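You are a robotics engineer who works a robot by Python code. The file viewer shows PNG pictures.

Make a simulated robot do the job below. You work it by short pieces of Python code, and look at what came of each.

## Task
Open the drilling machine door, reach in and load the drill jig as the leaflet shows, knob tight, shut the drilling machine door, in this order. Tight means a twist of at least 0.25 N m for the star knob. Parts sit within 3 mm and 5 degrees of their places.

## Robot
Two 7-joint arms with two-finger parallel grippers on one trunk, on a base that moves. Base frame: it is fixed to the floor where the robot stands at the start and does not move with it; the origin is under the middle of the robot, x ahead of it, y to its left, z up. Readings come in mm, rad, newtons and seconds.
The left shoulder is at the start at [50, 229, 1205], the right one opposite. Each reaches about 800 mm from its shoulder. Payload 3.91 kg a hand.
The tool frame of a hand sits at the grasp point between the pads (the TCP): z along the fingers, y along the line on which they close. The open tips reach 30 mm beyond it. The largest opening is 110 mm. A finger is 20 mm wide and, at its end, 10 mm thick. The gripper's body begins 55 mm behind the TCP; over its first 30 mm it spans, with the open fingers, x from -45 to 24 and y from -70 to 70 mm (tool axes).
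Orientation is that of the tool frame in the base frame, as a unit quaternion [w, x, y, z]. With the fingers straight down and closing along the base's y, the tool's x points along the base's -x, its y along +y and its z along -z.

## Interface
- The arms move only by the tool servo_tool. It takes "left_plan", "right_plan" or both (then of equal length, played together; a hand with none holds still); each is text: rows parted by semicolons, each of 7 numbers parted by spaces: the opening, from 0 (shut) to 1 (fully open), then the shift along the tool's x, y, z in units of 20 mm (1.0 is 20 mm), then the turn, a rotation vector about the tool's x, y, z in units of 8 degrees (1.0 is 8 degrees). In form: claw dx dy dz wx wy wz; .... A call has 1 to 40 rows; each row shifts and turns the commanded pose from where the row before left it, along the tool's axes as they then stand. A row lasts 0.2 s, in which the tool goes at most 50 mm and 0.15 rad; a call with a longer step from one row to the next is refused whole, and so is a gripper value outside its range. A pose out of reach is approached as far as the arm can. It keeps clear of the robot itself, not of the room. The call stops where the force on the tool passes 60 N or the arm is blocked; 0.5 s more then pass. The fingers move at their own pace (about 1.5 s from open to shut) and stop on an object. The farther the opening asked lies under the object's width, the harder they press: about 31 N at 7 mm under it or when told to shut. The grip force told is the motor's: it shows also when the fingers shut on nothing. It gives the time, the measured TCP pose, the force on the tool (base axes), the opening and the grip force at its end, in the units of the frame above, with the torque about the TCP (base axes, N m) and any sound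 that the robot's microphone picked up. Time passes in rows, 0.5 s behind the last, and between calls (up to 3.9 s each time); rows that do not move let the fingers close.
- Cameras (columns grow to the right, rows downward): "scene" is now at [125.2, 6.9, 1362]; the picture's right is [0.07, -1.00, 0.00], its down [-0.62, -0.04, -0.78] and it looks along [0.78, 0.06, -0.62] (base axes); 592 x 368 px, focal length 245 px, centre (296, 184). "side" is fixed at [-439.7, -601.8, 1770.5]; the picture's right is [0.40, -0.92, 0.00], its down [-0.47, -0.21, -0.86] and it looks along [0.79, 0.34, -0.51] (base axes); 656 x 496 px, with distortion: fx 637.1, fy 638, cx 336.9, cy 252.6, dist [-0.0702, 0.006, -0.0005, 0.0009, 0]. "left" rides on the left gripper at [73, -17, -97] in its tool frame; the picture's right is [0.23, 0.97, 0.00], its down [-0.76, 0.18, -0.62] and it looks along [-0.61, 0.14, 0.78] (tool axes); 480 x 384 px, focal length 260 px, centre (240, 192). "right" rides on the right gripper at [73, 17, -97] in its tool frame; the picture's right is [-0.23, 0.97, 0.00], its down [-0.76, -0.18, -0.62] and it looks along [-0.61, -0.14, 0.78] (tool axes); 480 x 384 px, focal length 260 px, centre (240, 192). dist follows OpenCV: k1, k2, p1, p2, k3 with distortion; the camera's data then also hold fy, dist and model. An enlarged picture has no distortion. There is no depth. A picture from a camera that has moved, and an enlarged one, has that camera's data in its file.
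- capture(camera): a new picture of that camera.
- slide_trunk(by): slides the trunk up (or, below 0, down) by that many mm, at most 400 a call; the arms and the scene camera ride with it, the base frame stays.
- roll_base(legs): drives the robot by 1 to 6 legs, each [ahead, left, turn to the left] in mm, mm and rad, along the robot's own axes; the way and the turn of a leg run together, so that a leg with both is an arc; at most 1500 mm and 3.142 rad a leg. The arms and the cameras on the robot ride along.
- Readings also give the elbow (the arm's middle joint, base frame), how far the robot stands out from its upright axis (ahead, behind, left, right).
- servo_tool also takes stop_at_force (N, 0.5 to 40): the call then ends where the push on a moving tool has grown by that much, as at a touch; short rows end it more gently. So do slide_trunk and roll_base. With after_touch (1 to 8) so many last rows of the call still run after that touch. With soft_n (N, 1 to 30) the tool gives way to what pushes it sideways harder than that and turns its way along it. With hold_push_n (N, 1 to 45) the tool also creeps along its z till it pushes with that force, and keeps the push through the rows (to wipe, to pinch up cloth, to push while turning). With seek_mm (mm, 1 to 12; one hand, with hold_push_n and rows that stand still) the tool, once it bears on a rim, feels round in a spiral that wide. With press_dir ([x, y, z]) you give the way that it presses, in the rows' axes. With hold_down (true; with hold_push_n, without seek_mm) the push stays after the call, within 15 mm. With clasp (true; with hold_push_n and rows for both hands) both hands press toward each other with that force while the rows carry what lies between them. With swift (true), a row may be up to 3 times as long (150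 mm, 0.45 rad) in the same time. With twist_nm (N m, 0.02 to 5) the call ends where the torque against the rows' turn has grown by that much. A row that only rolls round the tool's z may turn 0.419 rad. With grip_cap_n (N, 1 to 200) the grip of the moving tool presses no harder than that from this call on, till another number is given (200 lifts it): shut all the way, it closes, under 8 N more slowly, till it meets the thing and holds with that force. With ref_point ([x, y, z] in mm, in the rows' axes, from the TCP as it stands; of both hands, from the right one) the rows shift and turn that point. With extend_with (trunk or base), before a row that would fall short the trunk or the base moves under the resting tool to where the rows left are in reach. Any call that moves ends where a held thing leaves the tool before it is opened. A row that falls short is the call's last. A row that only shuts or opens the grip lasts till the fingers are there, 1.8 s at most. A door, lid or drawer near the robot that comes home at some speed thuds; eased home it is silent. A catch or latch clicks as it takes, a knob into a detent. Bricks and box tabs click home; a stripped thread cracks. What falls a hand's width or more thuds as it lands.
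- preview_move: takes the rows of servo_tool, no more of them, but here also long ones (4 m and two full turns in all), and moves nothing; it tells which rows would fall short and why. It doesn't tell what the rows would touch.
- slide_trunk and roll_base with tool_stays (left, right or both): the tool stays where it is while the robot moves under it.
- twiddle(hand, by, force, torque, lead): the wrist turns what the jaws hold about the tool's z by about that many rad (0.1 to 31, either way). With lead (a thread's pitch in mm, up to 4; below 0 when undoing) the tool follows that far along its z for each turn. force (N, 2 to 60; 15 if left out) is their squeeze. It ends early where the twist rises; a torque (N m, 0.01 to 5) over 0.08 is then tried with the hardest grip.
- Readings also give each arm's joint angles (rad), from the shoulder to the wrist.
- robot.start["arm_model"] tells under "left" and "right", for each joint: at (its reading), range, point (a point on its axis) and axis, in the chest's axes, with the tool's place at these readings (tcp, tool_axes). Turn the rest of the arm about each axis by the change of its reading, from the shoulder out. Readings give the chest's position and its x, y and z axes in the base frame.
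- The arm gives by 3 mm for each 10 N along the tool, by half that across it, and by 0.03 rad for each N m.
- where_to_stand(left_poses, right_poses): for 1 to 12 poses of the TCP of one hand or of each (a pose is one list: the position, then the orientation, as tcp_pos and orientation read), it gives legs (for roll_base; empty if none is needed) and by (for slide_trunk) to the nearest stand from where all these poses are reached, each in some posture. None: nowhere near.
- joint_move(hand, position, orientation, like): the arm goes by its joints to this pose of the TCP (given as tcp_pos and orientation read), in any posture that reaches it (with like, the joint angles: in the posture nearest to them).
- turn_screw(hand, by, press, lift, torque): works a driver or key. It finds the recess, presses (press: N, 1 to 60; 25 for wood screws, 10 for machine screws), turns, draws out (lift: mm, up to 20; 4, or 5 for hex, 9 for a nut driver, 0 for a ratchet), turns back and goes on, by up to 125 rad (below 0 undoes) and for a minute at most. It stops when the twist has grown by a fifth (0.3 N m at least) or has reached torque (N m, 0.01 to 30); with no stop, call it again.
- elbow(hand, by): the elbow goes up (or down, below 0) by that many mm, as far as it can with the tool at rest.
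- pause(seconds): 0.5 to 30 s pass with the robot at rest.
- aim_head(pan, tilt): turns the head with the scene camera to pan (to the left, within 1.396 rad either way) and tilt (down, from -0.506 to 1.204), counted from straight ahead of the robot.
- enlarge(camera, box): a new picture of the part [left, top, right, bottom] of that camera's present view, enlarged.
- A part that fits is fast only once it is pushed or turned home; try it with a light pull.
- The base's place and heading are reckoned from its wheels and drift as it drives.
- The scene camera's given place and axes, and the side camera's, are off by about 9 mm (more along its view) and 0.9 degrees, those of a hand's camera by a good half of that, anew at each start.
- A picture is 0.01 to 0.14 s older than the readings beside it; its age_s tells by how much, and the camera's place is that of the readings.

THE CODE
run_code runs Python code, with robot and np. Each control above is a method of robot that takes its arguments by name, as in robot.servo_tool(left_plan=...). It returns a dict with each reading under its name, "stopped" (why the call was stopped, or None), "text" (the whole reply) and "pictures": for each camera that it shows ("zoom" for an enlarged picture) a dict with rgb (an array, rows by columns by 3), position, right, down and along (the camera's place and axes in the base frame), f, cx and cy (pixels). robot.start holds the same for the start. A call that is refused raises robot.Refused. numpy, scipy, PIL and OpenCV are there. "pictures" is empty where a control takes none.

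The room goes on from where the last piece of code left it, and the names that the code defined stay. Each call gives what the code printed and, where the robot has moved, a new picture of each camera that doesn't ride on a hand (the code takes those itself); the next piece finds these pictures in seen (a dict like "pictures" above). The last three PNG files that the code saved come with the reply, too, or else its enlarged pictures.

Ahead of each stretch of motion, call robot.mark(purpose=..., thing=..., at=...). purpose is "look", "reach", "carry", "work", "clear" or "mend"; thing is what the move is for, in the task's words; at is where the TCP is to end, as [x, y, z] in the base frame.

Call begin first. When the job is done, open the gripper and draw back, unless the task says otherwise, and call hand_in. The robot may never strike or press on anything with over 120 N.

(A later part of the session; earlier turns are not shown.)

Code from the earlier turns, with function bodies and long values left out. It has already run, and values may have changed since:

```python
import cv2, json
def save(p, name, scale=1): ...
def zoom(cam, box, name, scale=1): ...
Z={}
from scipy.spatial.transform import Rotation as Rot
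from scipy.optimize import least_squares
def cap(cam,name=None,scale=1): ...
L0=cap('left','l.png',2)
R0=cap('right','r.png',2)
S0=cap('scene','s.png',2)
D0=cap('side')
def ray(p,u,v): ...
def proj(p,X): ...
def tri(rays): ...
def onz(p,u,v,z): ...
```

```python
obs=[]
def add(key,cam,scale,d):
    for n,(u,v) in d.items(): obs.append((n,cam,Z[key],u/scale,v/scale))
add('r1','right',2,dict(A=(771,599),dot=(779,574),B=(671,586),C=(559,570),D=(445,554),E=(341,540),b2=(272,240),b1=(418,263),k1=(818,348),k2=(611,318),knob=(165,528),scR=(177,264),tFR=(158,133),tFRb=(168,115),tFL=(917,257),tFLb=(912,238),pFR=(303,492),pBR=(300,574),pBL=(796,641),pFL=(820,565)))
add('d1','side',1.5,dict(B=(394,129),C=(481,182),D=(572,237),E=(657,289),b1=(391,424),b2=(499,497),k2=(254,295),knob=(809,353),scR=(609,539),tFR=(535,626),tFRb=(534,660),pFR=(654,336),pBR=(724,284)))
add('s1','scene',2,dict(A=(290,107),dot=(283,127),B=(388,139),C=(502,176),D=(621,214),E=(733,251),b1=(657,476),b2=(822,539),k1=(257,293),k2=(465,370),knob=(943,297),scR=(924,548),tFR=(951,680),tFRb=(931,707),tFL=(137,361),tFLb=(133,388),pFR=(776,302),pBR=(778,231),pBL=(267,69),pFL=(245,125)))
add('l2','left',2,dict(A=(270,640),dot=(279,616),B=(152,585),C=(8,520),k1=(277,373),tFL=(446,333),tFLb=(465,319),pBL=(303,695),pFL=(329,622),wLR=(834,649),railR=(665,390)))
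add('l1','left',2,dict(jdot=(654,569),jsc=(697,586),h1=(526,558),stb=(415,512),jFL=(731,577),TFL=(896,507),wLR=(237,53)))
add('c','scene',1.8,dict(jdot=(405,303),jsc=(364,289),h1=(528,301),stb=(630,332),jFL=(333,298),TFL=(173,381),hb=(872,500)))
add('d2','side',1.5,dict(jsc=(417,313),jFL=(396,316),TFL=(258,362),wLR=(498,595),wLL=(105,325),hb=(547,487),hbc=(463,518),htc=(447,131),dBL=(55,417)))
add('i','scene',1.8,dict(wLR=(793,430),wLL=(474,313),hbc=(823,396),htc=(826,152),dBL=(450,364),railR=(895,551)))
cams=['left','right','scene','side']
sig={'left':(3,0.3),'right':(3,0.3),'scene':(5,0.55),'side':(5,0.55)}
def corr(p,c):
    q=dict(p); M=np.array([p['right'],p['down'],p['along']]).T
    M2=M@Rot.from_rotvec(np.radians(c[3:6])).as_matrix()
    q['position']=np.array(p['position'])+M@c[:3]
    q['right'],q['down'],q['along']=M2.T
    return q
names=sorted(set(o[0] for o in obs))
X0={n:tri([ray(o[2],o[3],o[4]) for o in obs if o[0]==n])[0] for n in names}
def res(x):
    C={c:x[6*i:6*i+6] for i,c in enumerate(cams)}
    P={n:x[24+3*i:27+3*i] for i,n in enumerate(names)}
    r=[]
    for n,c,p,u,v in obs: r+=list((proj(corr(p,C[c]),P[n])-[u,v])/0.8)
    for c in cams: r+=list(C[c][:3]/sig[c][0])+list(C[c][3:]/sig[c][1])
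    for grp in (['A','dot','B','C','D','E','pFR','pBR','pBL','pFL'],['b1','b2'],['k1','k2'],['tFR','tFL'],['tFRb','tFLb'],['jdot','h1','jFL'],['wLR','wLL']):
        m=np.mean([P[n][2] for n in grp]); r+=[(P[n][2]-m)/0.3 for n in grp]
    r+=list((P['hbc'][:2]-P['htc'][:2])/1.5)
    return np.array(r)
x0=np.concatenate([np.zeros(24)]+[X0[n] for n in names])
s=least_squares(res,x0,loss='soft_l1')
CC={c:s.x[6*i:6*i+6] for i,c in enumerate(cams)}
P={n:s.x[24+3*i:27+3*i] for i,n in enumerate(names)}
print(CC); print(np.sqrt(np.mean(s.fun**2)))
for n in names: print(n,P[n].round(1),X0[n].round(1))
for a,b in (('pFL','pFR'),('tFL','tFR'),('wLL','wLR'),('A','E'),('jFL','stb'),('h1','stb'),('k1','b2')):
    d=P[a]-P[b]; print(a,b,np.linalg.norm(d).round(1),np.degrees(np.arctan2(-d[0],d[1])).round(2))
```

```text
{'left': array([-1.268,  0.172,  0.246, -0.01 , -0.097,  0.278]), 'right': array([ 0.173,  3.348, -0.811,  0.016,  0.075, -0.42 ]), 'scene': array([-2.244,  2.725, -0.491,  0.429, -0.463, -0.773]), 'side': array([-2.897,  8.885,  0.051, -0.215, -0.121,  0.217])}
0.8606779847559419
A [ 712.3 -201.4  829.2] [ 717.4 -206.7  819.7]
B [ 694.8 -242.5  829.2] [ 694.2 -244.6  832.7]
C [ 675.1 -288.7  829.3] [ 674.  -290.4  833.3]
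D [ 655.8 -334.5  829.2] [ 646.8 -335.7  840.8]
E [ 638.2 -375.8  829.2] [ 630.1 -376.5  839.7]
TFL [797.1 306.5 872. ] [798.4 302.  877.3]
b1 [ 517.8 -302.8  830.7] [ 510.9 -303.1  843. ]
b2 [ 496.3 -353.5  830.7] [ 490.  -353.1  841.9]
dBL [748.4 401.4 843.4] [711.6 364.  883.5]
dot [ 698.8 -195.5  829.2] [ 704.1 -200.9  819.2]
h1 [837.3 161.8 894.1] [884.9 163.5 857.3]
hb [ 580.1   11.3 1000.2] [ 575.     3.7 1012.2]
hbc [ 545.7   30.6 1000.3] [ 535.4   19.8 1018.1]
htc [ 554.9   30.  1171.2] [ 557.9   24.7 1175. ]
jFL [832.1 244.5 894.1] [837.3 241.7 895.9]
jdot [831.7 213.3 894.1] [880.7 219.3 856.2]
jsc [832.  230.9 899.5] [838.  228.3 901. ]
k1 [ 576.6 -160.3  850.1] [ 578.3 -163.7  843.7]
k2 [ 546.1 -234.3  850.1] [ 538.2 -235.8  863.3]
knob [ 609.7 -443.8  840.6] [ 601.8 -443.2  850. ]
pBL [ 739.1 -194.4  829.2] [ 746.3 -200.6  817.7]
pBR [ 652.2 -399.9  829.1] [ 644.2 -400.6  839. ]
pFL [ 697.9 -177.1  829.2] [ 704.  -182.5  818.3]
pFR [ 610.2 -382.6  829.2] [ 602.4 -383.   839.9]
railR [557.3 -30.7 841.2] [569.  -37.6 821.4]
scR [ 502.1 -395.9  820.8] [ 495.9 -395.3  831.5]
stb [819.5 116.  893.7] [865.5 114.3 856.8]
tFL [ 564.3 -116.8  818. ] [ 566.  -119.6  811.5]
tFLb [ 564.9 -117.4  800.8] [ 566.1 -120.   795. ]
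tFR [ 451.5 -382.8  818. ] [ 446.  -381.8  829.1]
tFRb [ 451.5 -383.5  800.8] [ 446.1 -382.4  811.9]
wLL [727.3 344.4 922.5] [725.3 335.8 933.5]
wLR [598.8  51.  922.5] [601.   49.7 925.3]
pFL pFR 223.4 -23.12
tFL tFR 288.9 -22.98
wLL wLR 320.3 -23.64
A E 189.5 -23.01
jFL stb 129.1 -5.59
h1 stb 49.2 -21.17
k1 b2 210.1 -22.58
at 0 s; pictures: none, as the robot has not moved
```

```python
th=np.radians(-23.0)
N=np.array([np.cos(th),np.sin(th),0]); U=np.array([-np.sin(th),np.cos(th),0]); UP=np.array([0,0,1.])
BM=np.array([N,U,UP]).T
tob=lambda X: BM.T@np.array(X,float)
frb=lambda b: BM@np.array(b,float)
def onplane(p,u,v,nrm,d0):
    o,d=ray(p,u,v); return o+d*(d0-o@nrm)/(d@nrm)
g=corr(Z['g'],CC['side']); ii=corr(Z['i'],CC['scene']); sc=corr(S0,CC['scene']); sd=corr(D0,CC['side'])
for nm,(u,v) in dict(winTL=(421,130),doorTL=(374,32),railTRlow=(690,120),doorR=(720,400),doorRlow=(742,745),doorL=(465,620),panelTL=(200,0)).items():
    print(nm,tob(onplane(g,u/1.6,v/1.6,N,532)).round())
for nm,(u,v) in dict(doorBR=(893,538),doorR=(948,30),railL=(172,262),railR=(895,551)).items():
    print(nm,tob(onplane(ii,u/1.8,v/1.8,N,530)).round())
for nm,(u,v) in dict(benchL=(217,328),benchF=(700,545),benchF2=(1000,678),benchBR=(1053,378),benchR=(1160,720),leafBL=(742,367),leafBR=(1012,432),machside=(660,462),machside2=(720,350)).items():
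    print(nm,tob(onz(sc,u/2,v/2,800)).round())
for nm,(u,v) in dict(legL=(370,540)).items():
    print(nm,tob(onz(sc,u/2,v/2,0)).round())
rr=corr(R0,CC['right'])
for nm,(u,v) in dict(legR=(300,78),legR2=(355,90),legL=(875,200)).items():
    print(nm,tob(onz(rr,u/2,v/2,0)).round())
for n in ['hb','hbc','htc','stb','h1','TFL','k1','k2','b1','b2','C','knob','wLR','wLL']: print(n,tob(P[n]).round(1))
AM=robot.start['arm_model']
def fk(hand,q,chest=np.zeros(3),Rc=np.eye(3)):
    m=AM[hand]; R=np.eye(3); t=np.zeros(3); pts=[]; axs=[]
    for i in range(7):
        p=np.array(m['point'][i]); a=np.array(m['axis'][i]); a=a/np.linalg.norm(a)
        pts.append(R@p+t); axs.append(R@a)
        Ri=Rot.from_rotvec(a*(q[i]-m['at'][i])).as_matrix()
        t=R@(p-Ri@p)+t; R=R@Ri
    tcp=R@np.array(m['tcp'])+t; Rt=R@np.array(m['tool_axes']).T
    return chest+Rc@tcp, Rc@Rt, np.array(pts)@Rc.T+chest, np.array(axs)@Rc.T
print(fk('left',np.zeros(7))[:3])
r=robot.preview_move(left_plan='1 -5 0 0 0 0 0')
print(r)
Z['j']=zoom('scene',[250,0,330,50],'z1.png',1)
```

```text
winTL [ 532.  601. 1399.]
doorTL [ 532.  662. 1476.]
railTRlow [ 532.  197. 1479.]
doorR [ 532.  180. 1264.]
doorRlow [532. 175. 930.]
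doorL [532. 665. 845.]
panelTL [ 532. 1045. 1456.]
doorBR [530. 193. 850.]
doorR [ 530.  194. 1230.]
railL [ 530. 1109.  831.]
railR [530. 191. 836.]
benchL [ 497. 1132.  800.]
benchF [488.  98. 800.]
benchF2 [ 487. -223.  800.]
benchBR [1119. -363.  800.]
benchR [ 516. -356.  800.]
leafBL [881. 146. 800.]
leafBR [ 918. -279.  800.]
machside [592. 194. 800.]
machside2 [915. 197. 800.]
legL [ 560. 1066.    0.]
legR [ 547. -428.    0.]
legR2 [ 549. -300.    0.]
legL [ 567. 1073.    0.]
hb [ 529.6  237.1 1000.2]
hbc [ 490.3  241.4 1000.3]
htc [ 499.1  244.5 1171.2]
stb [709.  427.  893.7]
h1 [707.5 476.1 894.1]
TFL [614.  593.6 872. ]
k1 [593.4  77.7 850.1]
k2 [594.2  -2.3 850.1]
b1 [595.  -76.4 830.7]
b2 [ 594.9 -131.5  830.7]
C [734.3  -2.  829.3]
knob [ 734.7 -170.3  840.6]
wLR [531.3 280.9 922.5]
wLL [534.9 601.2 922.5]
(array([  49.923,  229.018, -799.984]), array([[-1., -0., -0.],
       [-0.,  1., -0.],
       [ 0., -0., -1.]]), array([[  50.   ,  164.6  ,    0.   ],
       [  50.   ,  229.   ,    0.   ],
       [  50.042,  228.997,  -93.014],
       [  70.007,  228.954, -309.958],
       [  50.013,  228.961, -405.987],
       [  50.012,  229.031, -609.984],
       [  49.965,  229.031, -664.984]]))
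{'stopped': None, 'text': 'every row is in reach', 'every row is in reach': '', 'pictures': {}}
at 0 s; pictures: scene, side, z1.png
```

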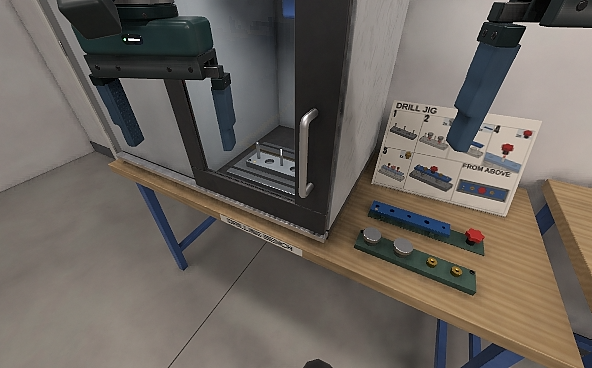

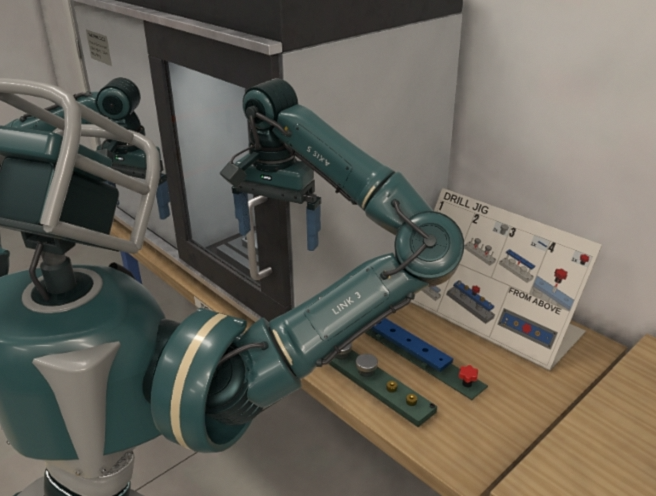

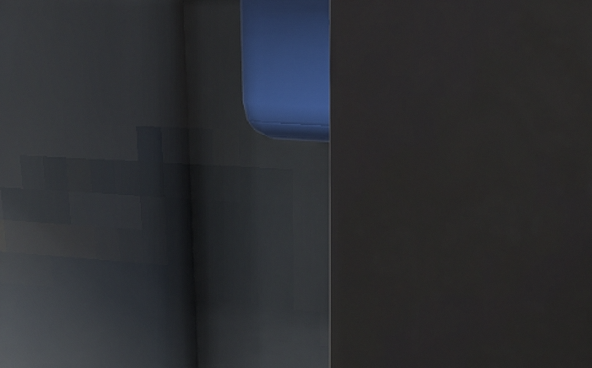

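```python
from scipy.spatial.transform import Slerp
ST=dict(robot.start)
def upd(r):
    for k,v in r.items():
        if k not in('pictures','text'): ST[k]=v
    return r
def q2R(q): return Rot.from_quat([q[1],q[2],q[3],q[0]]).as_matrix()
def R2q(R):
    q=Rot.from_matrix(R).as_quat(); return [float(q[3]),float(q[0]),float(q[1]),float(q[2])]
def pose(h): return np.array(ST[h+'_tcp_pos'],float), q2R(ST[h+'_orientation'])
def Rb(yaw=0,pitch=0):
    # fingers down, closing along the bench's u; pitch swings the fingers forward; yaw about the vertical (deg)
    R0=np.array([-N,U,-UP]).T
    return Rot.from_rotvec(UP*np.radians(yaw)).as_matrix()@Rot.from_rotvec(-U*np.radians(pitch)).as_matrix()@R0
def path(wps,v=40,w=0.13,acc=14,blend=40,vend=None):
    # wps: list of (pos,R,opening); returns samples, one for each row
    p=np.array([x[0] for x in wps],float); Rs=Rot.from_matrix([x[1] for x in wps]); o=np.array([x[2] for x in wps],float)
    L=np.array([max(np.linalg.norm(p[i+1]-p[i]),(Rs[i].inv()*Rs[i+1]).magnitude()*v/w,1e-3) for i in range(len(p)-1)])
    S=np.r_[0,np.cumsum(L)]; sl=Slerp(S,Rs)
    def lin(s): return np.array([np.interp(s,S,p[:,k]) for k in range(3)])
    def pos(s):
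        for i in range(1,len(p)-1):
            b=min(blend,L[i-1]/2,L[i]/2)
            if b>0 and abs(s-S[i])<b:
                t=(s-S[i]+b)/(2*b); return (1-t)**2*lin(S[i]-b)+2*t*(1-t)*p[i]+t*t*lin(S[i]+b)
        return lin(s)
    n=1
    while True:
        st=np.array([min(v,acc*(k+0.7),acc*(n-k-0.3)) for k in range(n)])
        if st.sum()>=S[-1]: break
        n+=1
    ss=np.minimum(np.cumsum(st*S[-1]/st.sum()),S[-1])
    return [(pos(s),sl(s).as_matrix(),float(np.interp(s,S,o))) for s in ss]
def rows(start,samples):
    p,R=start; out=[]
    for p2,R2,o in samples:
        d=R.T@(p2-p)/20; wv=Rot.from_matrix(R.T@R2).as_rotvec()/np.radians(8)
        out.append(' '.join('%.4f'%x for x in [o,*d,*wv])); p,R=p2,R2
    return '; '.join(out)
OPEN={'left':1.0,'right':1.0}
def mkplan(h,wps,**k):
    p,R=pose(h); sm=path([(p,R,OPEN[h])]+wps,**k); return rows((p,R),sm),sm
def show(r,h):
    p,R=pose(h)
    print('stopped:',r['stopped'],'| t',ST['clock'],'| tcp(b)',tob(p).round(1),'F(b)',tob(ST[h+'_wrist_force']).round(1),'T(b)',tob(ST[h+'_wrist_torque']).round(2),'w',ST[h+'_width'],'g',ST[h+'_grasp_force'])
    print('   elbow(b)',tob(ST[h+'_elbow']).round(),'q',ST[h+'_joint angles'],'chest',ST['chest position'],'z(b)',tob(R[:,2]).round(3),'y(b)',tob(R[:,1]).round(3))
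    extra=[l for l in r['text'].split('\n') if not any(l.startswith(k) for k in ('left_','right_','clock','trunk travel','robot x','stands out','chest ','head pan'))]
    if extra: print('   ',extra)
def go(h,wps,pk={},**k):
    pl,sm=mkplan(h,wps,**pk)
    r=upd(robot.servo_tool(**{h+'_plan':pl},**k)); OPEN[h]=wps[-1][2]; show(r,h)
    print('   rows',len(sm),'miss',(tob(pose(h)[0]-wps[-1][0])).round(1))
    return r
def prev(h,wps,**k):
    pl,sm=mkplan(h,wps,**k); print(len(sm),robot.preview_move(**{h+'_plan':pl})['text'])
Rd=Rb(0,65)
hc=frb([494,242,1095])
pre=hc-Rd[:,2]*85
print(tob(pre),tob(pose('left')[0]))
prev('left',[(pre,Rd,0.6),(hc,Rd,0.6),(hc+U*450,Rd,0.6)])
```

```text
[ 416.964  242.    1130.923] [ 283.596  306.473 1241.3  ]
26 every row is in reach
at 0 s; pictures: scene, side
```

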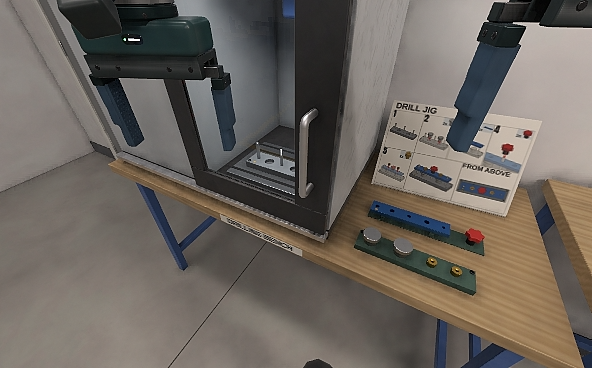

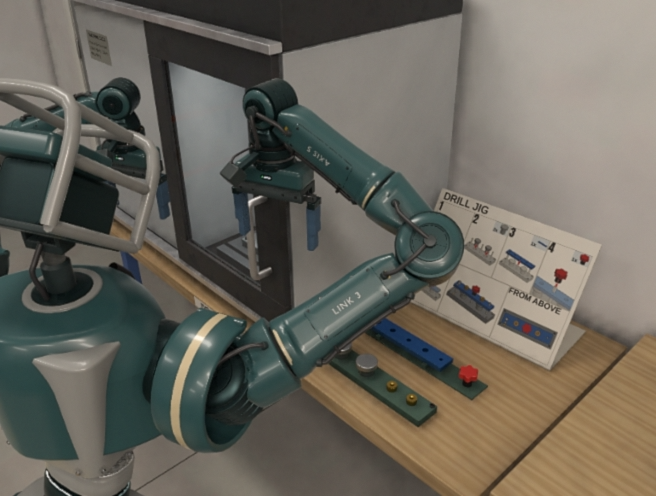

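```python
robot.mark(purpose='reach',thing='drilling machine door handle',at=list(hc))
r=go('left',[(pre,Rd,0.55)])
L1=cap('left','l.png',2)
```

```text
stopped: None | t 3.2 | tcp(b) [ 415.4  242.2 1131.5] F(b) [ 0.8 -1.3 -0.5] T(b) [ 0.01 -0.01  0.01] w 61.2 g 0.0
   elbow(b) [  96.  503. 1240.] q [1.723, 0.749, -1.703, 2.295, 0.504, -1.134, 1.468] chest [-0.1, -0.4, 1205.0] z(b) [ 0.904 -0.004 -0.427] y(b) [ 0.004  1.    -0.   ]
    ["left joints allow a turn about the tool's z of: [5.411, -2.967]"]
   rows 12 miss [-1.6  0.2  0.6]
at 3 s; pictures: scene, side, l.png
```

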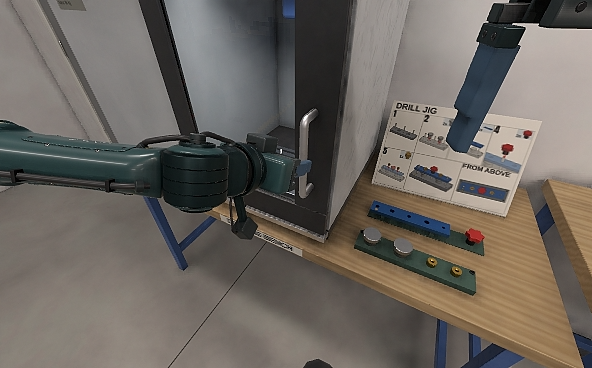

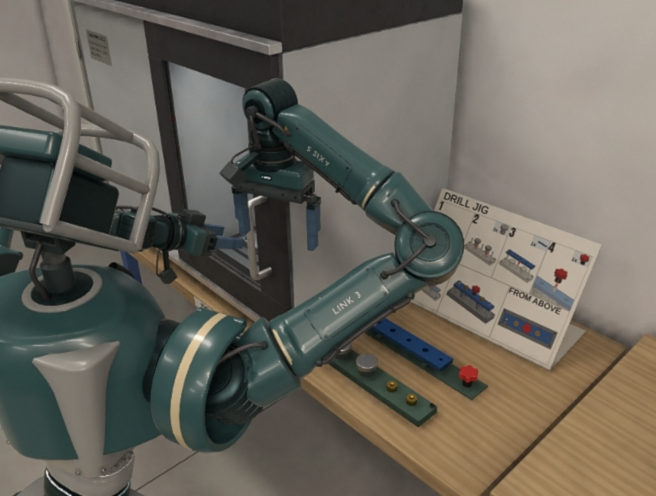

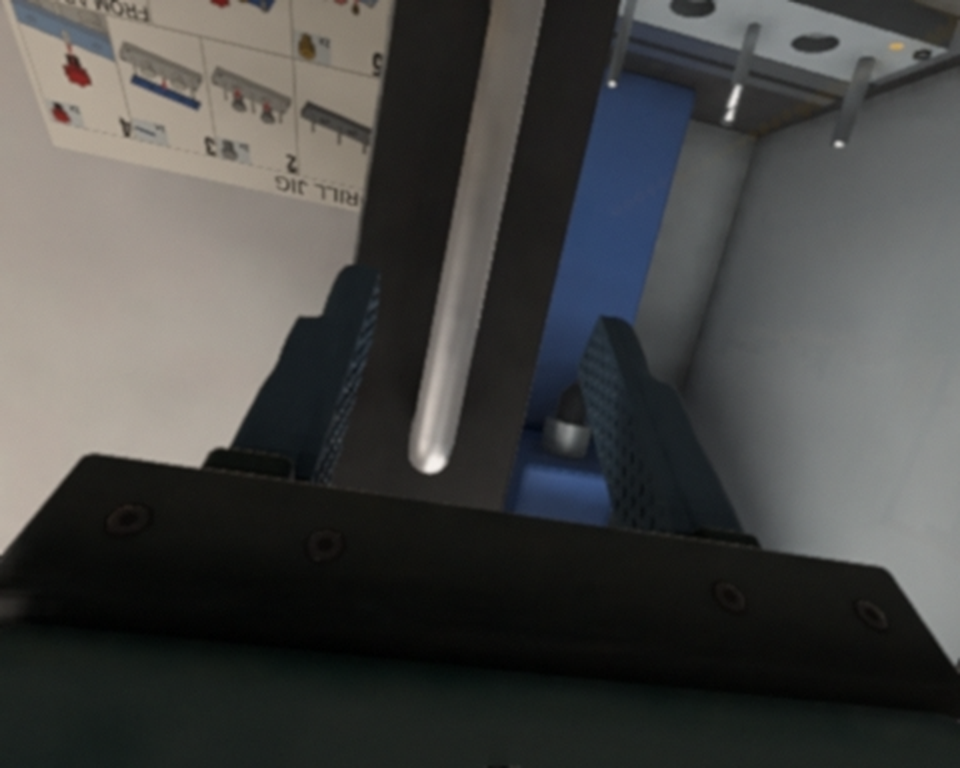

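```python
l1=corr(L1,CC['left'])
for (u,v) in ((517,2),(480,180),(447,355),(430,455)):
    print(tob(onplane(l1,u/2,v/2,N,494)).round(1))
print('width',np.linalg.norm(onplane(l1,458/2,180/2,N,494)-onplane(l1,504/2,190/2,N,494)))
print(tob(tri([ray(l1,430/2,455/2),ray(corr(Z['d2'],CC['side']),447/1.5,131/1.5),ray(ii,826/1.8,152/1.8)])[0]))
cc=corr(Z['c'],CC['scene'])
for nm,a,b in (('pinL top',(839,144),(428,146)),('stud top',(730,122),(625,191)),('dot',(897,46),(405,303)),('h1',(815,43),(528,301))):
    X,e=tri([ray(l1,a[0]/2,a[1]/2),ray(cc,b[0]/1.8,b[1]/1.8)]); print(nm,tob(X).round(1),e)
print('spindle at u=427',tob(onplane(l1,573/2,385/2,U,427)),tob(onplane(l1,567/2,435/2,U,427)))
Z['k']=zoom('left',[240,170,330,270],'z1.png',1.5)
```

```text
[ 494.   236.3 1021. ]
[ 494.   235.5 1078.6]
[ 494.   235.8 1143.5]
[ 494.   236.8 1185.1]
width 16.944706494988058
[ 486.871  235.434 1178.219]
pinL top [693.7 509.4 965.7] [0.4, 0.4]
stud top [693.9 419.  970.2] [1.1, 1.1]
dot [661.4 504.  911. ] [0.4, 0.4]
h1 [688.2 462.6 909.5] [0.1, 0.1]
spindle at u=427 [ 918.915  427.    1228.228] [ 893.862  427.    1286.777]
at 3 s; pictures: z1.png
```

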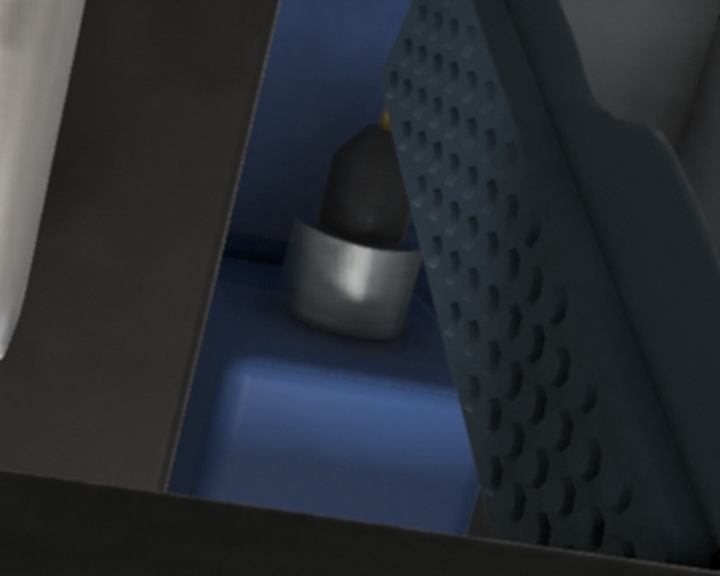

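```python
hc=frb([488,235.8,1097])
p,R=pose('left')
sm=path([(p,R,0.55),(hc,Rd,0.4)],v=30)
sm.append((hc,Rd,0.0))
r=upd(robot.servo_tool(left_plan=rows((p,R),sm))); OPEN['left']=0.0; show(r,'left')
L2=cap('left','l.png',2)
```

```text
stopped: None | t 5.5 | tcp(b) [ 486.9  235.4 1096.7] F(b) [-0.3  2.3 -0.8] T(b) [0.03 0.07 0.02] w 15.9 g 31.5
   elbow(b) [ 145.  478. 1223.] q [1.656, 0.586, -1.747, 2.012, 0.431, -1.007, 1.47] chest [-0.0, 0.2, 1200.7] z(b) [ 0.908  0.    -0.419] y(b) [-0.001  1.    -0.002]
    ["left joints allow a turn about the tool's z of: [5.411, -2.967]"]
at 6 s; pictures: scene, side, l.png
```

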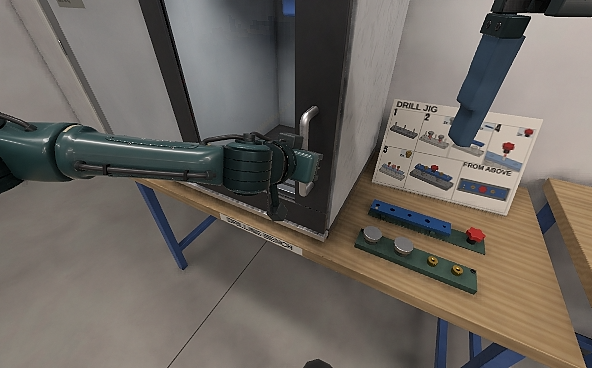

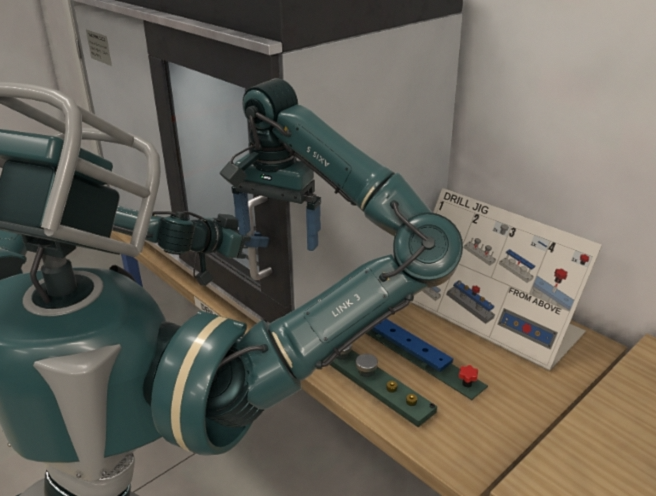

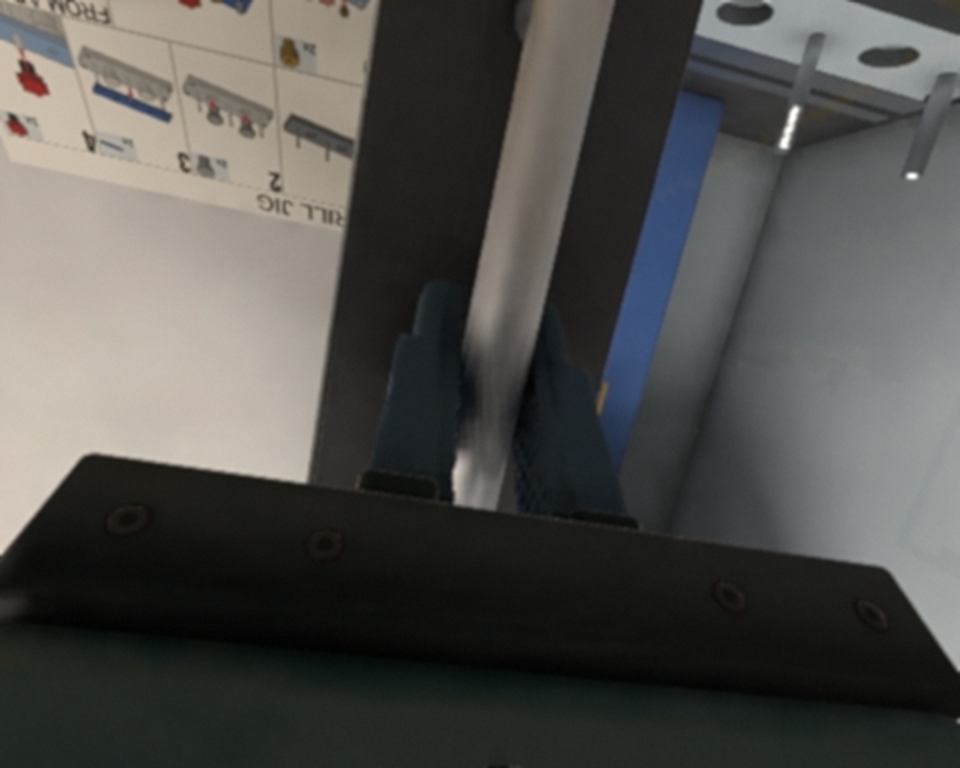

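```python
H_shut=pose('left')[0].copy()
robot.mark(purpose='work',thing='drilling machine door',at=list(H_shut+U*430))
p,R=pose('left')
r=go('left',[(p+U*380,R,0.0)],pk=dict(v=25,acc=6),soft_n=8)
```

```text
stopped: None | t 9.7 | tcp(b) [ 487.5  612.6 1096.7] F(b) [-1.8 -4.1  0. ] T(b) [ 0.05  0.02 -0.19] w 15.9 g 30.4
   elbow(b) [  26.  535. 1201.] q [1.585, 1.005, -1.674, 1.199, 2.135, -0.414, -0.579] chest [-0.3, -0.2, 1200.7] z(b) [ 0.907 -0.012 -0.422] y(b) [ 0.013  1.    -0.001]
    ["left joints allow a turn about the tool's z of: [2.443, -4.014]"]
   rows 19 miss [ 0.6 -2.8  0. ]
at 10 s; pictures: scene, side
```

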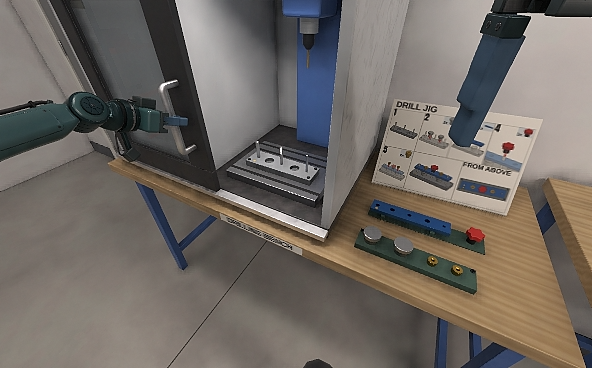

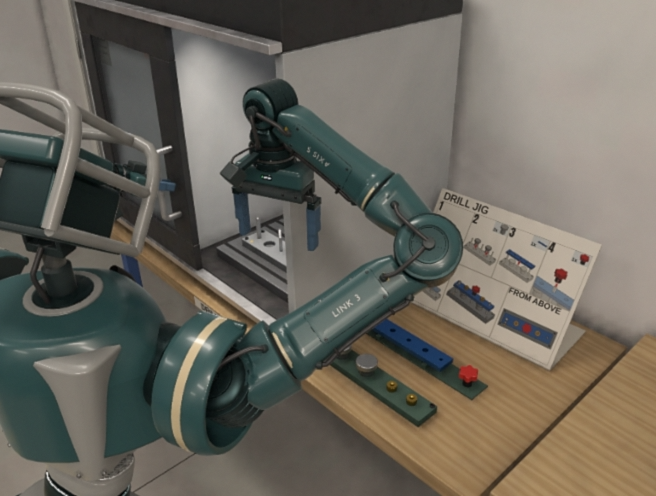

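```python
p,R=pose('left')
r=go('left',[(p+U*70,R,0.0)],pk=dict(v=5,acc=5),stop_at_force=9)
```

```text
stopped: stopped in row 15 (left hand): the force on the tool changed by as much as was asked; the commanded pose now lies on the row's line, as far along as the tool got | t 13.4 | tcp(b) [ 486.9  676.3 1097.6] F(b) [-2.1 -2.6  0.3] T(b) [ 0.03  0.1  -0.12] w 15.9 g 30.7
   elbow(b) [  58.  527. 1180.] q [1.468, 0.899, -1.443, 0.829, 2.286, -0.637, -0.906] chest [-0.3, -0.1, 1200.7] z(b) [ 0.905 -0.01  -0.425] y(b) [ 0.012  1.    -0.   ]
    ["left joints allow a turn about the tool's z of: [2.094, -4.014]", "stopped in row 15 (left hand): the force on the tool changed by as much as was asked; the commanded pose now lies on the row's line, as far along as the tool got"]
   rows 15 miss [-0.6 -6.2  0.9]
at 13 s; pictures: scene, side
```

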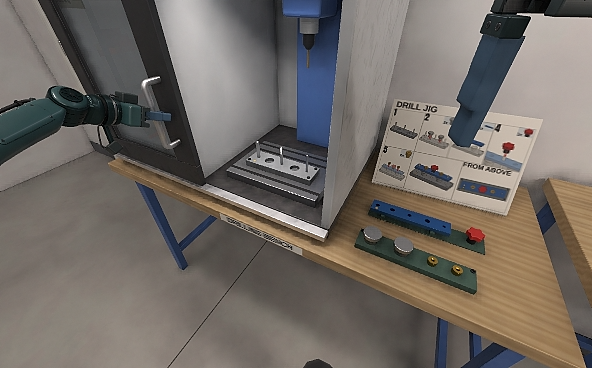

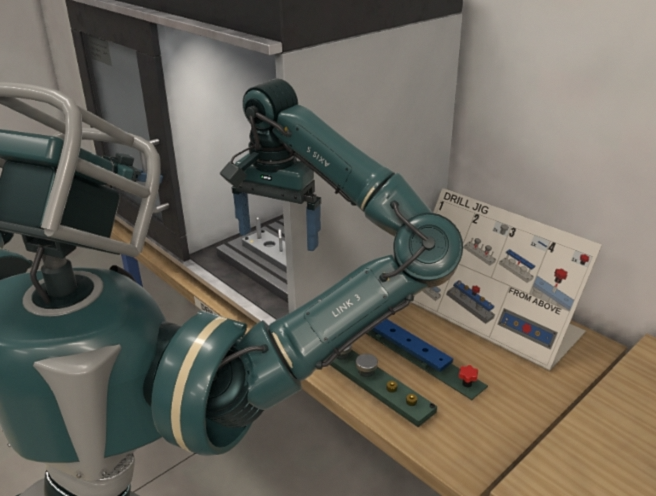

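```python
H_open=pose('left')[0].copy()
Z['m']=zoom('scene',[215,125,335,205],'z1.png',2)
Z['n']=zoom('side',[180,190,310,310],'z2.png',1.5)
Z['o']=zoom('scene',[170,0,400,250],'z3.png',2)
```

```text
at 13 s; pictures: z1.png, z2.png, z3.png
```

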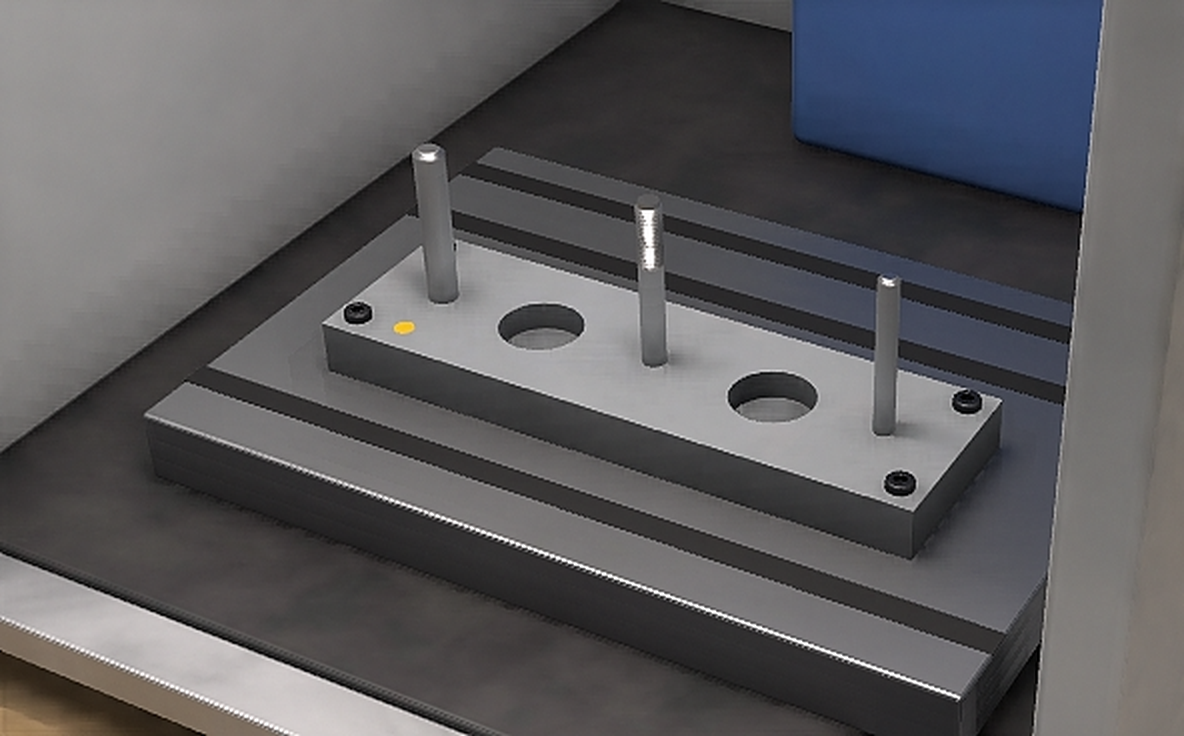

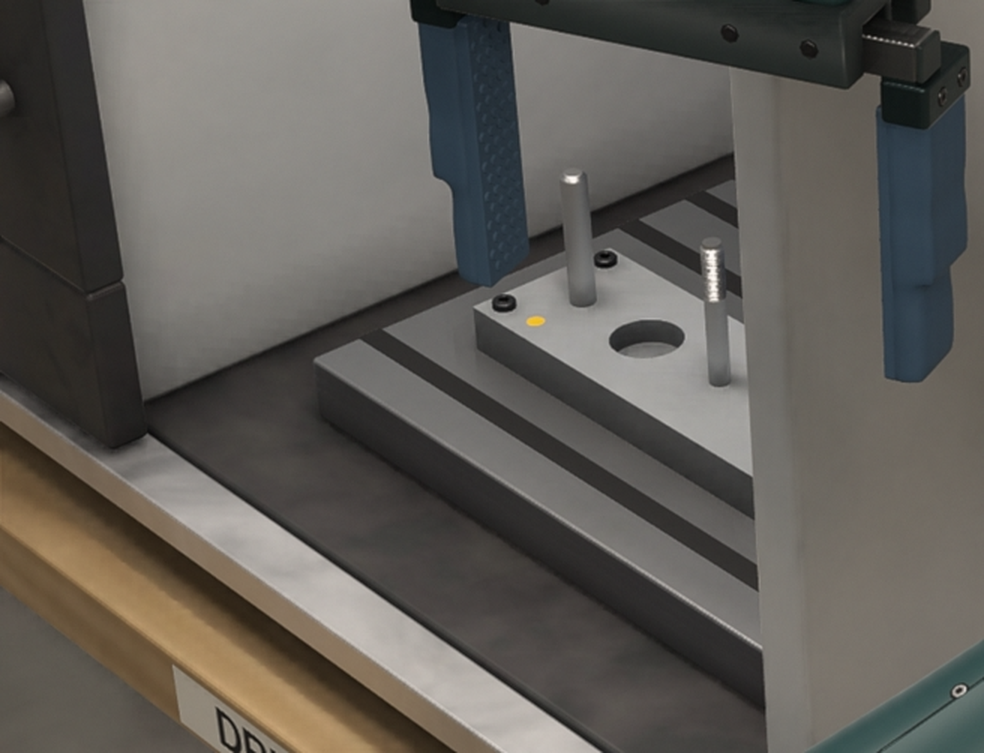

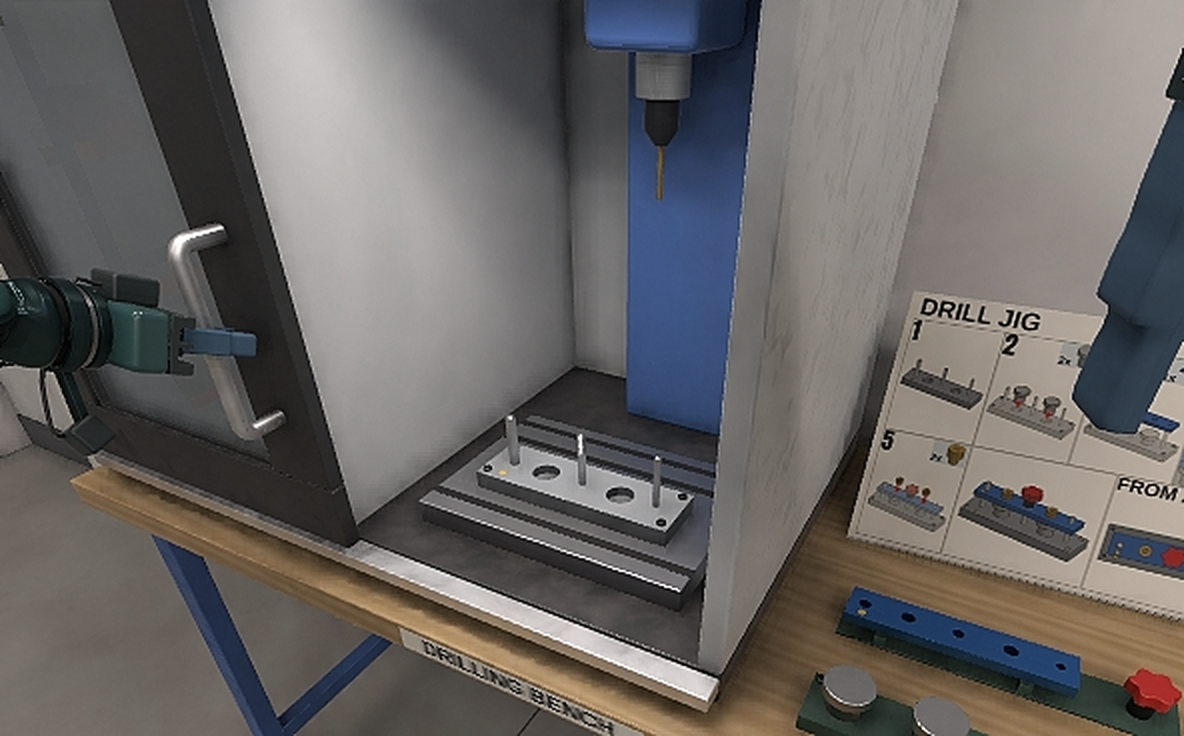

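```python
Z['L1']=L1; Z['L2']=L2
obs=[o for o in obs if o[0] not in ('hbc','htc','hb','stb','dBL','railR')]
add('m','scene',2,dict(jdot=(404,327),jsc=(357,310),h1=(541,327),h2=(772,396),pLt=(428,151),stt=(648,202),pRt=(889,280),jFL=(323,324),TFL=(145,416),jFR=(913,512),jBR=(1002,400),jscFR=(900,480),jscBR=(967,399)))
add('n','side',1.5,dict(jdot=(536,321),jsc=(504,299),h1=(647,338),pLt=(573,174),stt=(712,243),jFL=(475,306),TFL=(314,360)))
add('L1','left',2,dict(pLt=(839,144),stt=(730,122),jdot=(897,46),h1=(815,43),pRt=(612,84),h2=(692,6)))
add('L2','left',2,dict(pLt=(912,175),stt=(783,150),h1=(888,56),h2=(745,13)))
add('l1','left',2,dict(h2=(299,457),jFR=(153,311),jBR=(76,434),jscFR=(165,345),jscBR=(107,434)))
def BA(obs,groups,extra=None,cams=cams,verbose=True):
    names=sorted(set(o[0] for o in obs))
    X0={n:tri([ray(o[2],o[3],o[4]) for o in obs if o[0]==n])[0] for n in names}
    k=6*len(cams)
    def res(x):
        C={c:x[6*i:6*i+6] for i,c in enumerate(cams)}
        P={n:x[k+3*i:k+3+3*i] for i,n in enumerate(names)}
        r=[]; cache={}
        for n,c,p,u,v in obs:
            if id(p) not in cache: cache[id(p)]=corr(p,C[c])
            r+=list((proj(cache[id(p)],P[n])-[u,v])/0.8)
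        for c in cams: r+=list(C[c][:3]/sig[c][0])+list(C[c][3:]/sig[c][1])
        for grp in groups:
            m=np.mean([P[n][2] for n in grp]); r+=[(P[n][2]-m)/0.3 for n in grp]
        if extra: r+=extra(P)
        return np.array(r)
    s=least_squares(res,np.concatenate([np.zeros(k)]+[X0[n] for n in names]),loss='soft_l1')
    if verbose: print('rms',np.sqrt(np.mean(s.fun**2)))
    return {c:s.x[6*i:6*i+6] for i,c in enumerate(cams)},{n:s.x[k+3*i:k+3+3*i] for i,n in enumerate(names)}
G=(['A','dot','B','C','D','E','pFR','pBR','pBL','pFL'],['b1','b2'],['k1','k2'],['tFR','tFL'],['tFRb','tFLb'],['jdot','h1','h2','jFL','jFR','jBR'],['wLR','wLL'],['jsc','jscFR','jscBR'])
CC,P=BA(obs,G,extra=lambda P:[(np.linalg.norm((P['pLt']-P['pRt'])[:2])-np.linalg.norm(P['A']-P['E']))/0.5])
print(CC)
for n in sorted(P): print(n,tob(P[n]).round(1))
oo=corr(Z['o'],CC['scene']); us=tob(P['stt'])[1]
for nm,(u,v) in dict(tip=(660,199),chuck=(661,146),quill=(663,97)).items(): print(nm,tob(onplane(oo,u/2,v/2,U,us)).round())
print('head front', tob(onplane(oo,640/2,50/2,U,us)).round())
for nm,(u,v) in dict(jambIn=(700,660),jambOut=(720,670),jambInTop=(762,10),doorEdge=(358,540)).items(): print(nm,tob(onplane(oo,u/2,v/2,N,550)).round())
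```

```text
rms 0.6290862072293684
{'left': array([-2.916, -0.188, -3.821,  0.105, -0.024,  0.272]), 'right': array([-0.033,  3.319, -3.282,  0.088,  0.024, -0.51 ]), 'scene': array([-1.236,  0.425, -2.849,  0.246, -0.475, -0.8  ]), 'side': array([-4.463,  2.683,  1.559, -0.438, -0.117,  0.206])}
A [729.7  91.  833.5]
B [729.9  46.4 833.5]
C [729.9  -3.5 833.6]
D [730.1 -52.9 833.4]
E [730.1 -97.6 833.4]
TFL [610.3 589.7 874.3]
b1 [591.3 -77.5 835.4]
b2 [ 591.3 -132.3  835.4]
dot [715.2  91.2 833.4]
h1 [704.4 473.1 896.3]
h2 [704.7 373.9 896.3]
jBR [742.4 300.2 896.3]
jFL [667.1 546.8 896.3]
jFR [667.  299.7 896.3]
jdot [679.2 518.2 896.3]
jsc [674.7 536.  900.4]
jscBR [731.1 309.2 900.4]
jscFR [675.9 309.1 900.4]
k1 [589.5  75.7 854.7]
k2 [590.4  -3.8 854.7]
knob [ 730.6 -170.9  845. ]
pBL [751.5 107.8 833.4]
pBR [ 752.3 -114.2  833.4]
pFL [707.2 107.6 833.4]
pFR [ 707.2 -114.7  833.5]
pLt [704.2 517.8 958.7]
pRt [704.  329.1 959.1]
scR [ 613.2 -168.9  825.6]
stt [705.3 424.5 962.4]
tFL [561.1 110.8 822.9]
tFLb [562.  110.4 805.8]
tFR [ 561.7 -176.7  822.9]
tFRb [ 562.  -177.3  805.8]
wLL [530.5 595.2 926.4]
wLR [527.8 278.  926.4]
tip [ 890.  425. 1164.]
chuck [ 888.  425. 1216.]
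quill [ 889.  425. 1261.]
head front [ 836.  425. 1304.]
jambIn [550. 207. 858.]
jambOut [550. 186. 855.]
jambInTop [ 550.  209. 1345.]
doorEdge [550. 637. 840.]
at 13 s; pictures: none, as the robot has not moved
```

```python
def elbow_pos(S,W,sw):
    d=W-S; L=np.linalg.norm(d); a,b=310.6,300.7
    if L>a+b-2: return None
    x=(L*L+a*a-b*b)/(2*L); h=np.sqrt(a*a-x*x); e=d/L
    out=np.cross(e,UP); out/=np.linalg.norm(out); up=np.cross(out,e)
    return S+e*x+h*(np.cos(sw)*out+np.sin(sw)*up)
def wall_d(X):
    dn=np.maximum(545-X[...,0],0); du=np.maximum(np.maximum(186-X[...,1],X[...,1]-209),0)
    return np.hypot(dn,du)
def clear(S,W,sw=0):
    E=elbow_pos(S,W,sw)
    if E is None: return None
    t=np.linspace(0,1,30)[:,None]
    return min(wall_d(E+t*(W-E)).min()-45, wall_d(E)-62, wall_d(S+t*(E-S)).min()-55)
T=dict(k1=(590,76,1060),k2=(590,-4,1060),b1=(591,-77,1040),b2=(591,-132,1040),pl=(730,-3,1040),kn=(730,-171,1050),h1=(705,474,1130),st=(705,424,1150),h2=(705,374,1130),h2u=(705,374,1200),mid=(640,410,1200))
for S in [(140,380,1150),(150,380,1150),(160,365,1150),(160,400,1150),(170,380,1150),(150,340,1150),(180,430,1150),(170,100,1150),(170,50,1150)]:
    S=np.array(S,float)
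    for sw in (0,0.6):
        print(S,sw,' '.join('%s %d/%s'%(k,np.linalg.norm(np.array(w)-S),(lambda c:'-' if c is None else int(c))(clear(S,np.array(w,float),sw))) for k,w in T.items()))
print(ST['robot x, y, heading'],ST['stands out'])
```

```text
[ 140.  380. 1150.] 0 k1 550/58 k2 598/100 b1 651/- b2 691/- pl 711/- kn 813/- h1 573/89 st 566/72 h2 565/47 h2u 567/49 mid 503/52
[ 140.  380. 1150.] 0.6 k1 550/54 k2 598/96 b1 651/- b2 691/- pl 711/- kn 813/- h1 573/104 st 566/85 h2 565/60 h2u 567/63 mid 503/72
[ 150.  380. 1150.] 0 k1 542/59 k2 590/106 b1 644/- b2 684/- pl 703/- kn 806/- h1 563/75 st 556/60 h2 555/38 h2u 557/40 mid 493/46
[ 150.  380. 1150.] 0.6 k1 542/56 k2 590/101 b1 644/- b2 684/- pl 703/- kn 806/- h1 563/92 st 556/75 h2 555/52 h2u 557/56 mid 493/67
[ 160.  365. 1150.] 0 k1 525/63 k2 573/118 b1 627/- b2 666/- pl 687/- kn 788/- h1 556/57 st 548/43 h2 545/24 h2u 547/25 mid 484/34
[ 160.  365. 1150.] 0.6 k1 525/60 k2 573/112 b1 627/- b2 666/- pl 687/- kn 788/- h1 556/76 st 548/59 h2 545/39 h2u 547/43 mid 484/57
[ 160.  400. 1150.] 0 k1 545/56 k2 596/96 b1 652/- b2 693/- pl 706/- kn 812/- h1 550/69 st 545/58 h2 545/38 h2u 547/40 mid 482/48
[ 160.  400. 1150.] 0.6 k1 545/52 k2 596/91 b1 652/- b2 693/- pl 706/- kn 812/- h1 550/88 st 545/73 h2 545/53 h2u 547/57 mid 482/70
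[ 170.  380. 1150.] 0 k1 526/61 k2 576/113 b1 631/- b2 671/- pl 687/- kn 791/- h1 543/50 st 536/39 h2 535/22 h2u 537/23 mid 473/34
[ 170.  380. 1150.] 0.6 k1 526/58 k2 576/107 b1 631/- b2 671/- pl 687/- kn 791/- h1 543/70 st 536/55 h2 535/38 h2u 537/42 mid 473/57
[ 150.  340. 1150.] 0 k1 520/65 k2 565/126 b1 616/- b2 655/- pl 682/- kn 779/- h1 571/65 st 561/46 h2 556/24 h2u 558/25 mid 497/31
[ 150.  340. 1150.] 0.6 k1 520/63 k2 565/121 b1 616/- b2 655/- pl 682/- kn 779/- h1 571/81 st 561/60 h2 556/38 h2u 558/41 mid 497/53
[ 180.  430. 1150.] 0 k1 549/50 k2 603/78 b1 661/- b2 704/- pl 708/- kn 820/- h1 527/60 st 525/54 h2 528/38 h2u 530/39 mid 463/50
[ 180.  430. 1150.] 0.6 k1 549/46 k2 603/74 b1 661/- b2 704/- pl 708/- kn 820/- h1 527/80 st 525/70 h2 528/54 h2u 530/58 mid 463/73
[ 170.  100. 1150.] 0 k1 430/65 k2 441/145 b1 469/218 b2 493/273 pl 579/144 kn 630/- h1 653/- st 625/- h2 601/-11 h2u 603/-8 mid 565/-12
[ 170.  100. 1150.] 0.6 k1 430/64 k2 441/145 b1 469/218 b2 493/273 pl 579/144 kn 630/- h1 653/- st 625/- h2 601/-4 h2u 603/-1 mid 565/3
[ 170.   50. 1150.] 0 k1 430/65 k2 432/145 b1 453/218 b2 471/273 pl 573/144 kn 610/- h1 682/- st 652/- h2 625/- h2u 627/- mid 594/6
[ 170.   50. 1150.] 0.6 k1 430/65 k2 432/145 b1 453/218 b2 471/273 pl 573/144 kn 610/- h1 682/- st 652/- h2 625/- h2u 627/- mid 594/15
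[0.1, 1.2, 0.005] [748.0, 295.0, 558.0, 492.0]
at 13 s; pictures: none, as the robot has not moved
```

```python
p,R=pose('left')
park=np.array([265,470,1010.]); Rpark=Rb(15,30)
sm=[(p,R,0.45)]+path([(p,R,0.45),(p-R[:,2]*85,R,0.5),(park,Rpark,0.55)],blend=40)
pl=rows((p,R),sm); print(len(sm),robot.preview_move(left_plan=pl)['text'])
robot.mark(purpose='clear',thing='drilling machine door handle',at=list(park))
r=upd(robot.servo_tool(left_plan=pl)); OPEN['left']=0.55; show(r,'left'); print(ST['stands out'])
```

```text
16 every row is in reach
stopped: None | t 17.8 | tcp(b) [  62.8  530.2 1007.9] F(b) [ 0.4 -0.4  0.8] T(b) [ 0.01 -0.03 -0.03] w 60.0 g 0.0
   elbow(b) [-306.  392. 1212.] q [1.492, 2.248, -1.635, 2.335, 1.545, -0.918, -0.049] chest [-0.4, -0.7, 1197.4] z(b) [ 0.487  0.134 -0.863] y(b) [-0.271  0.963 -0.003]
    ["left joints allow a turn about the tool's z of: [2.967, -2.967]"]
[355.0, 295.0, 542.0, 492.0]
at 18 s; pictures: scene, side
```

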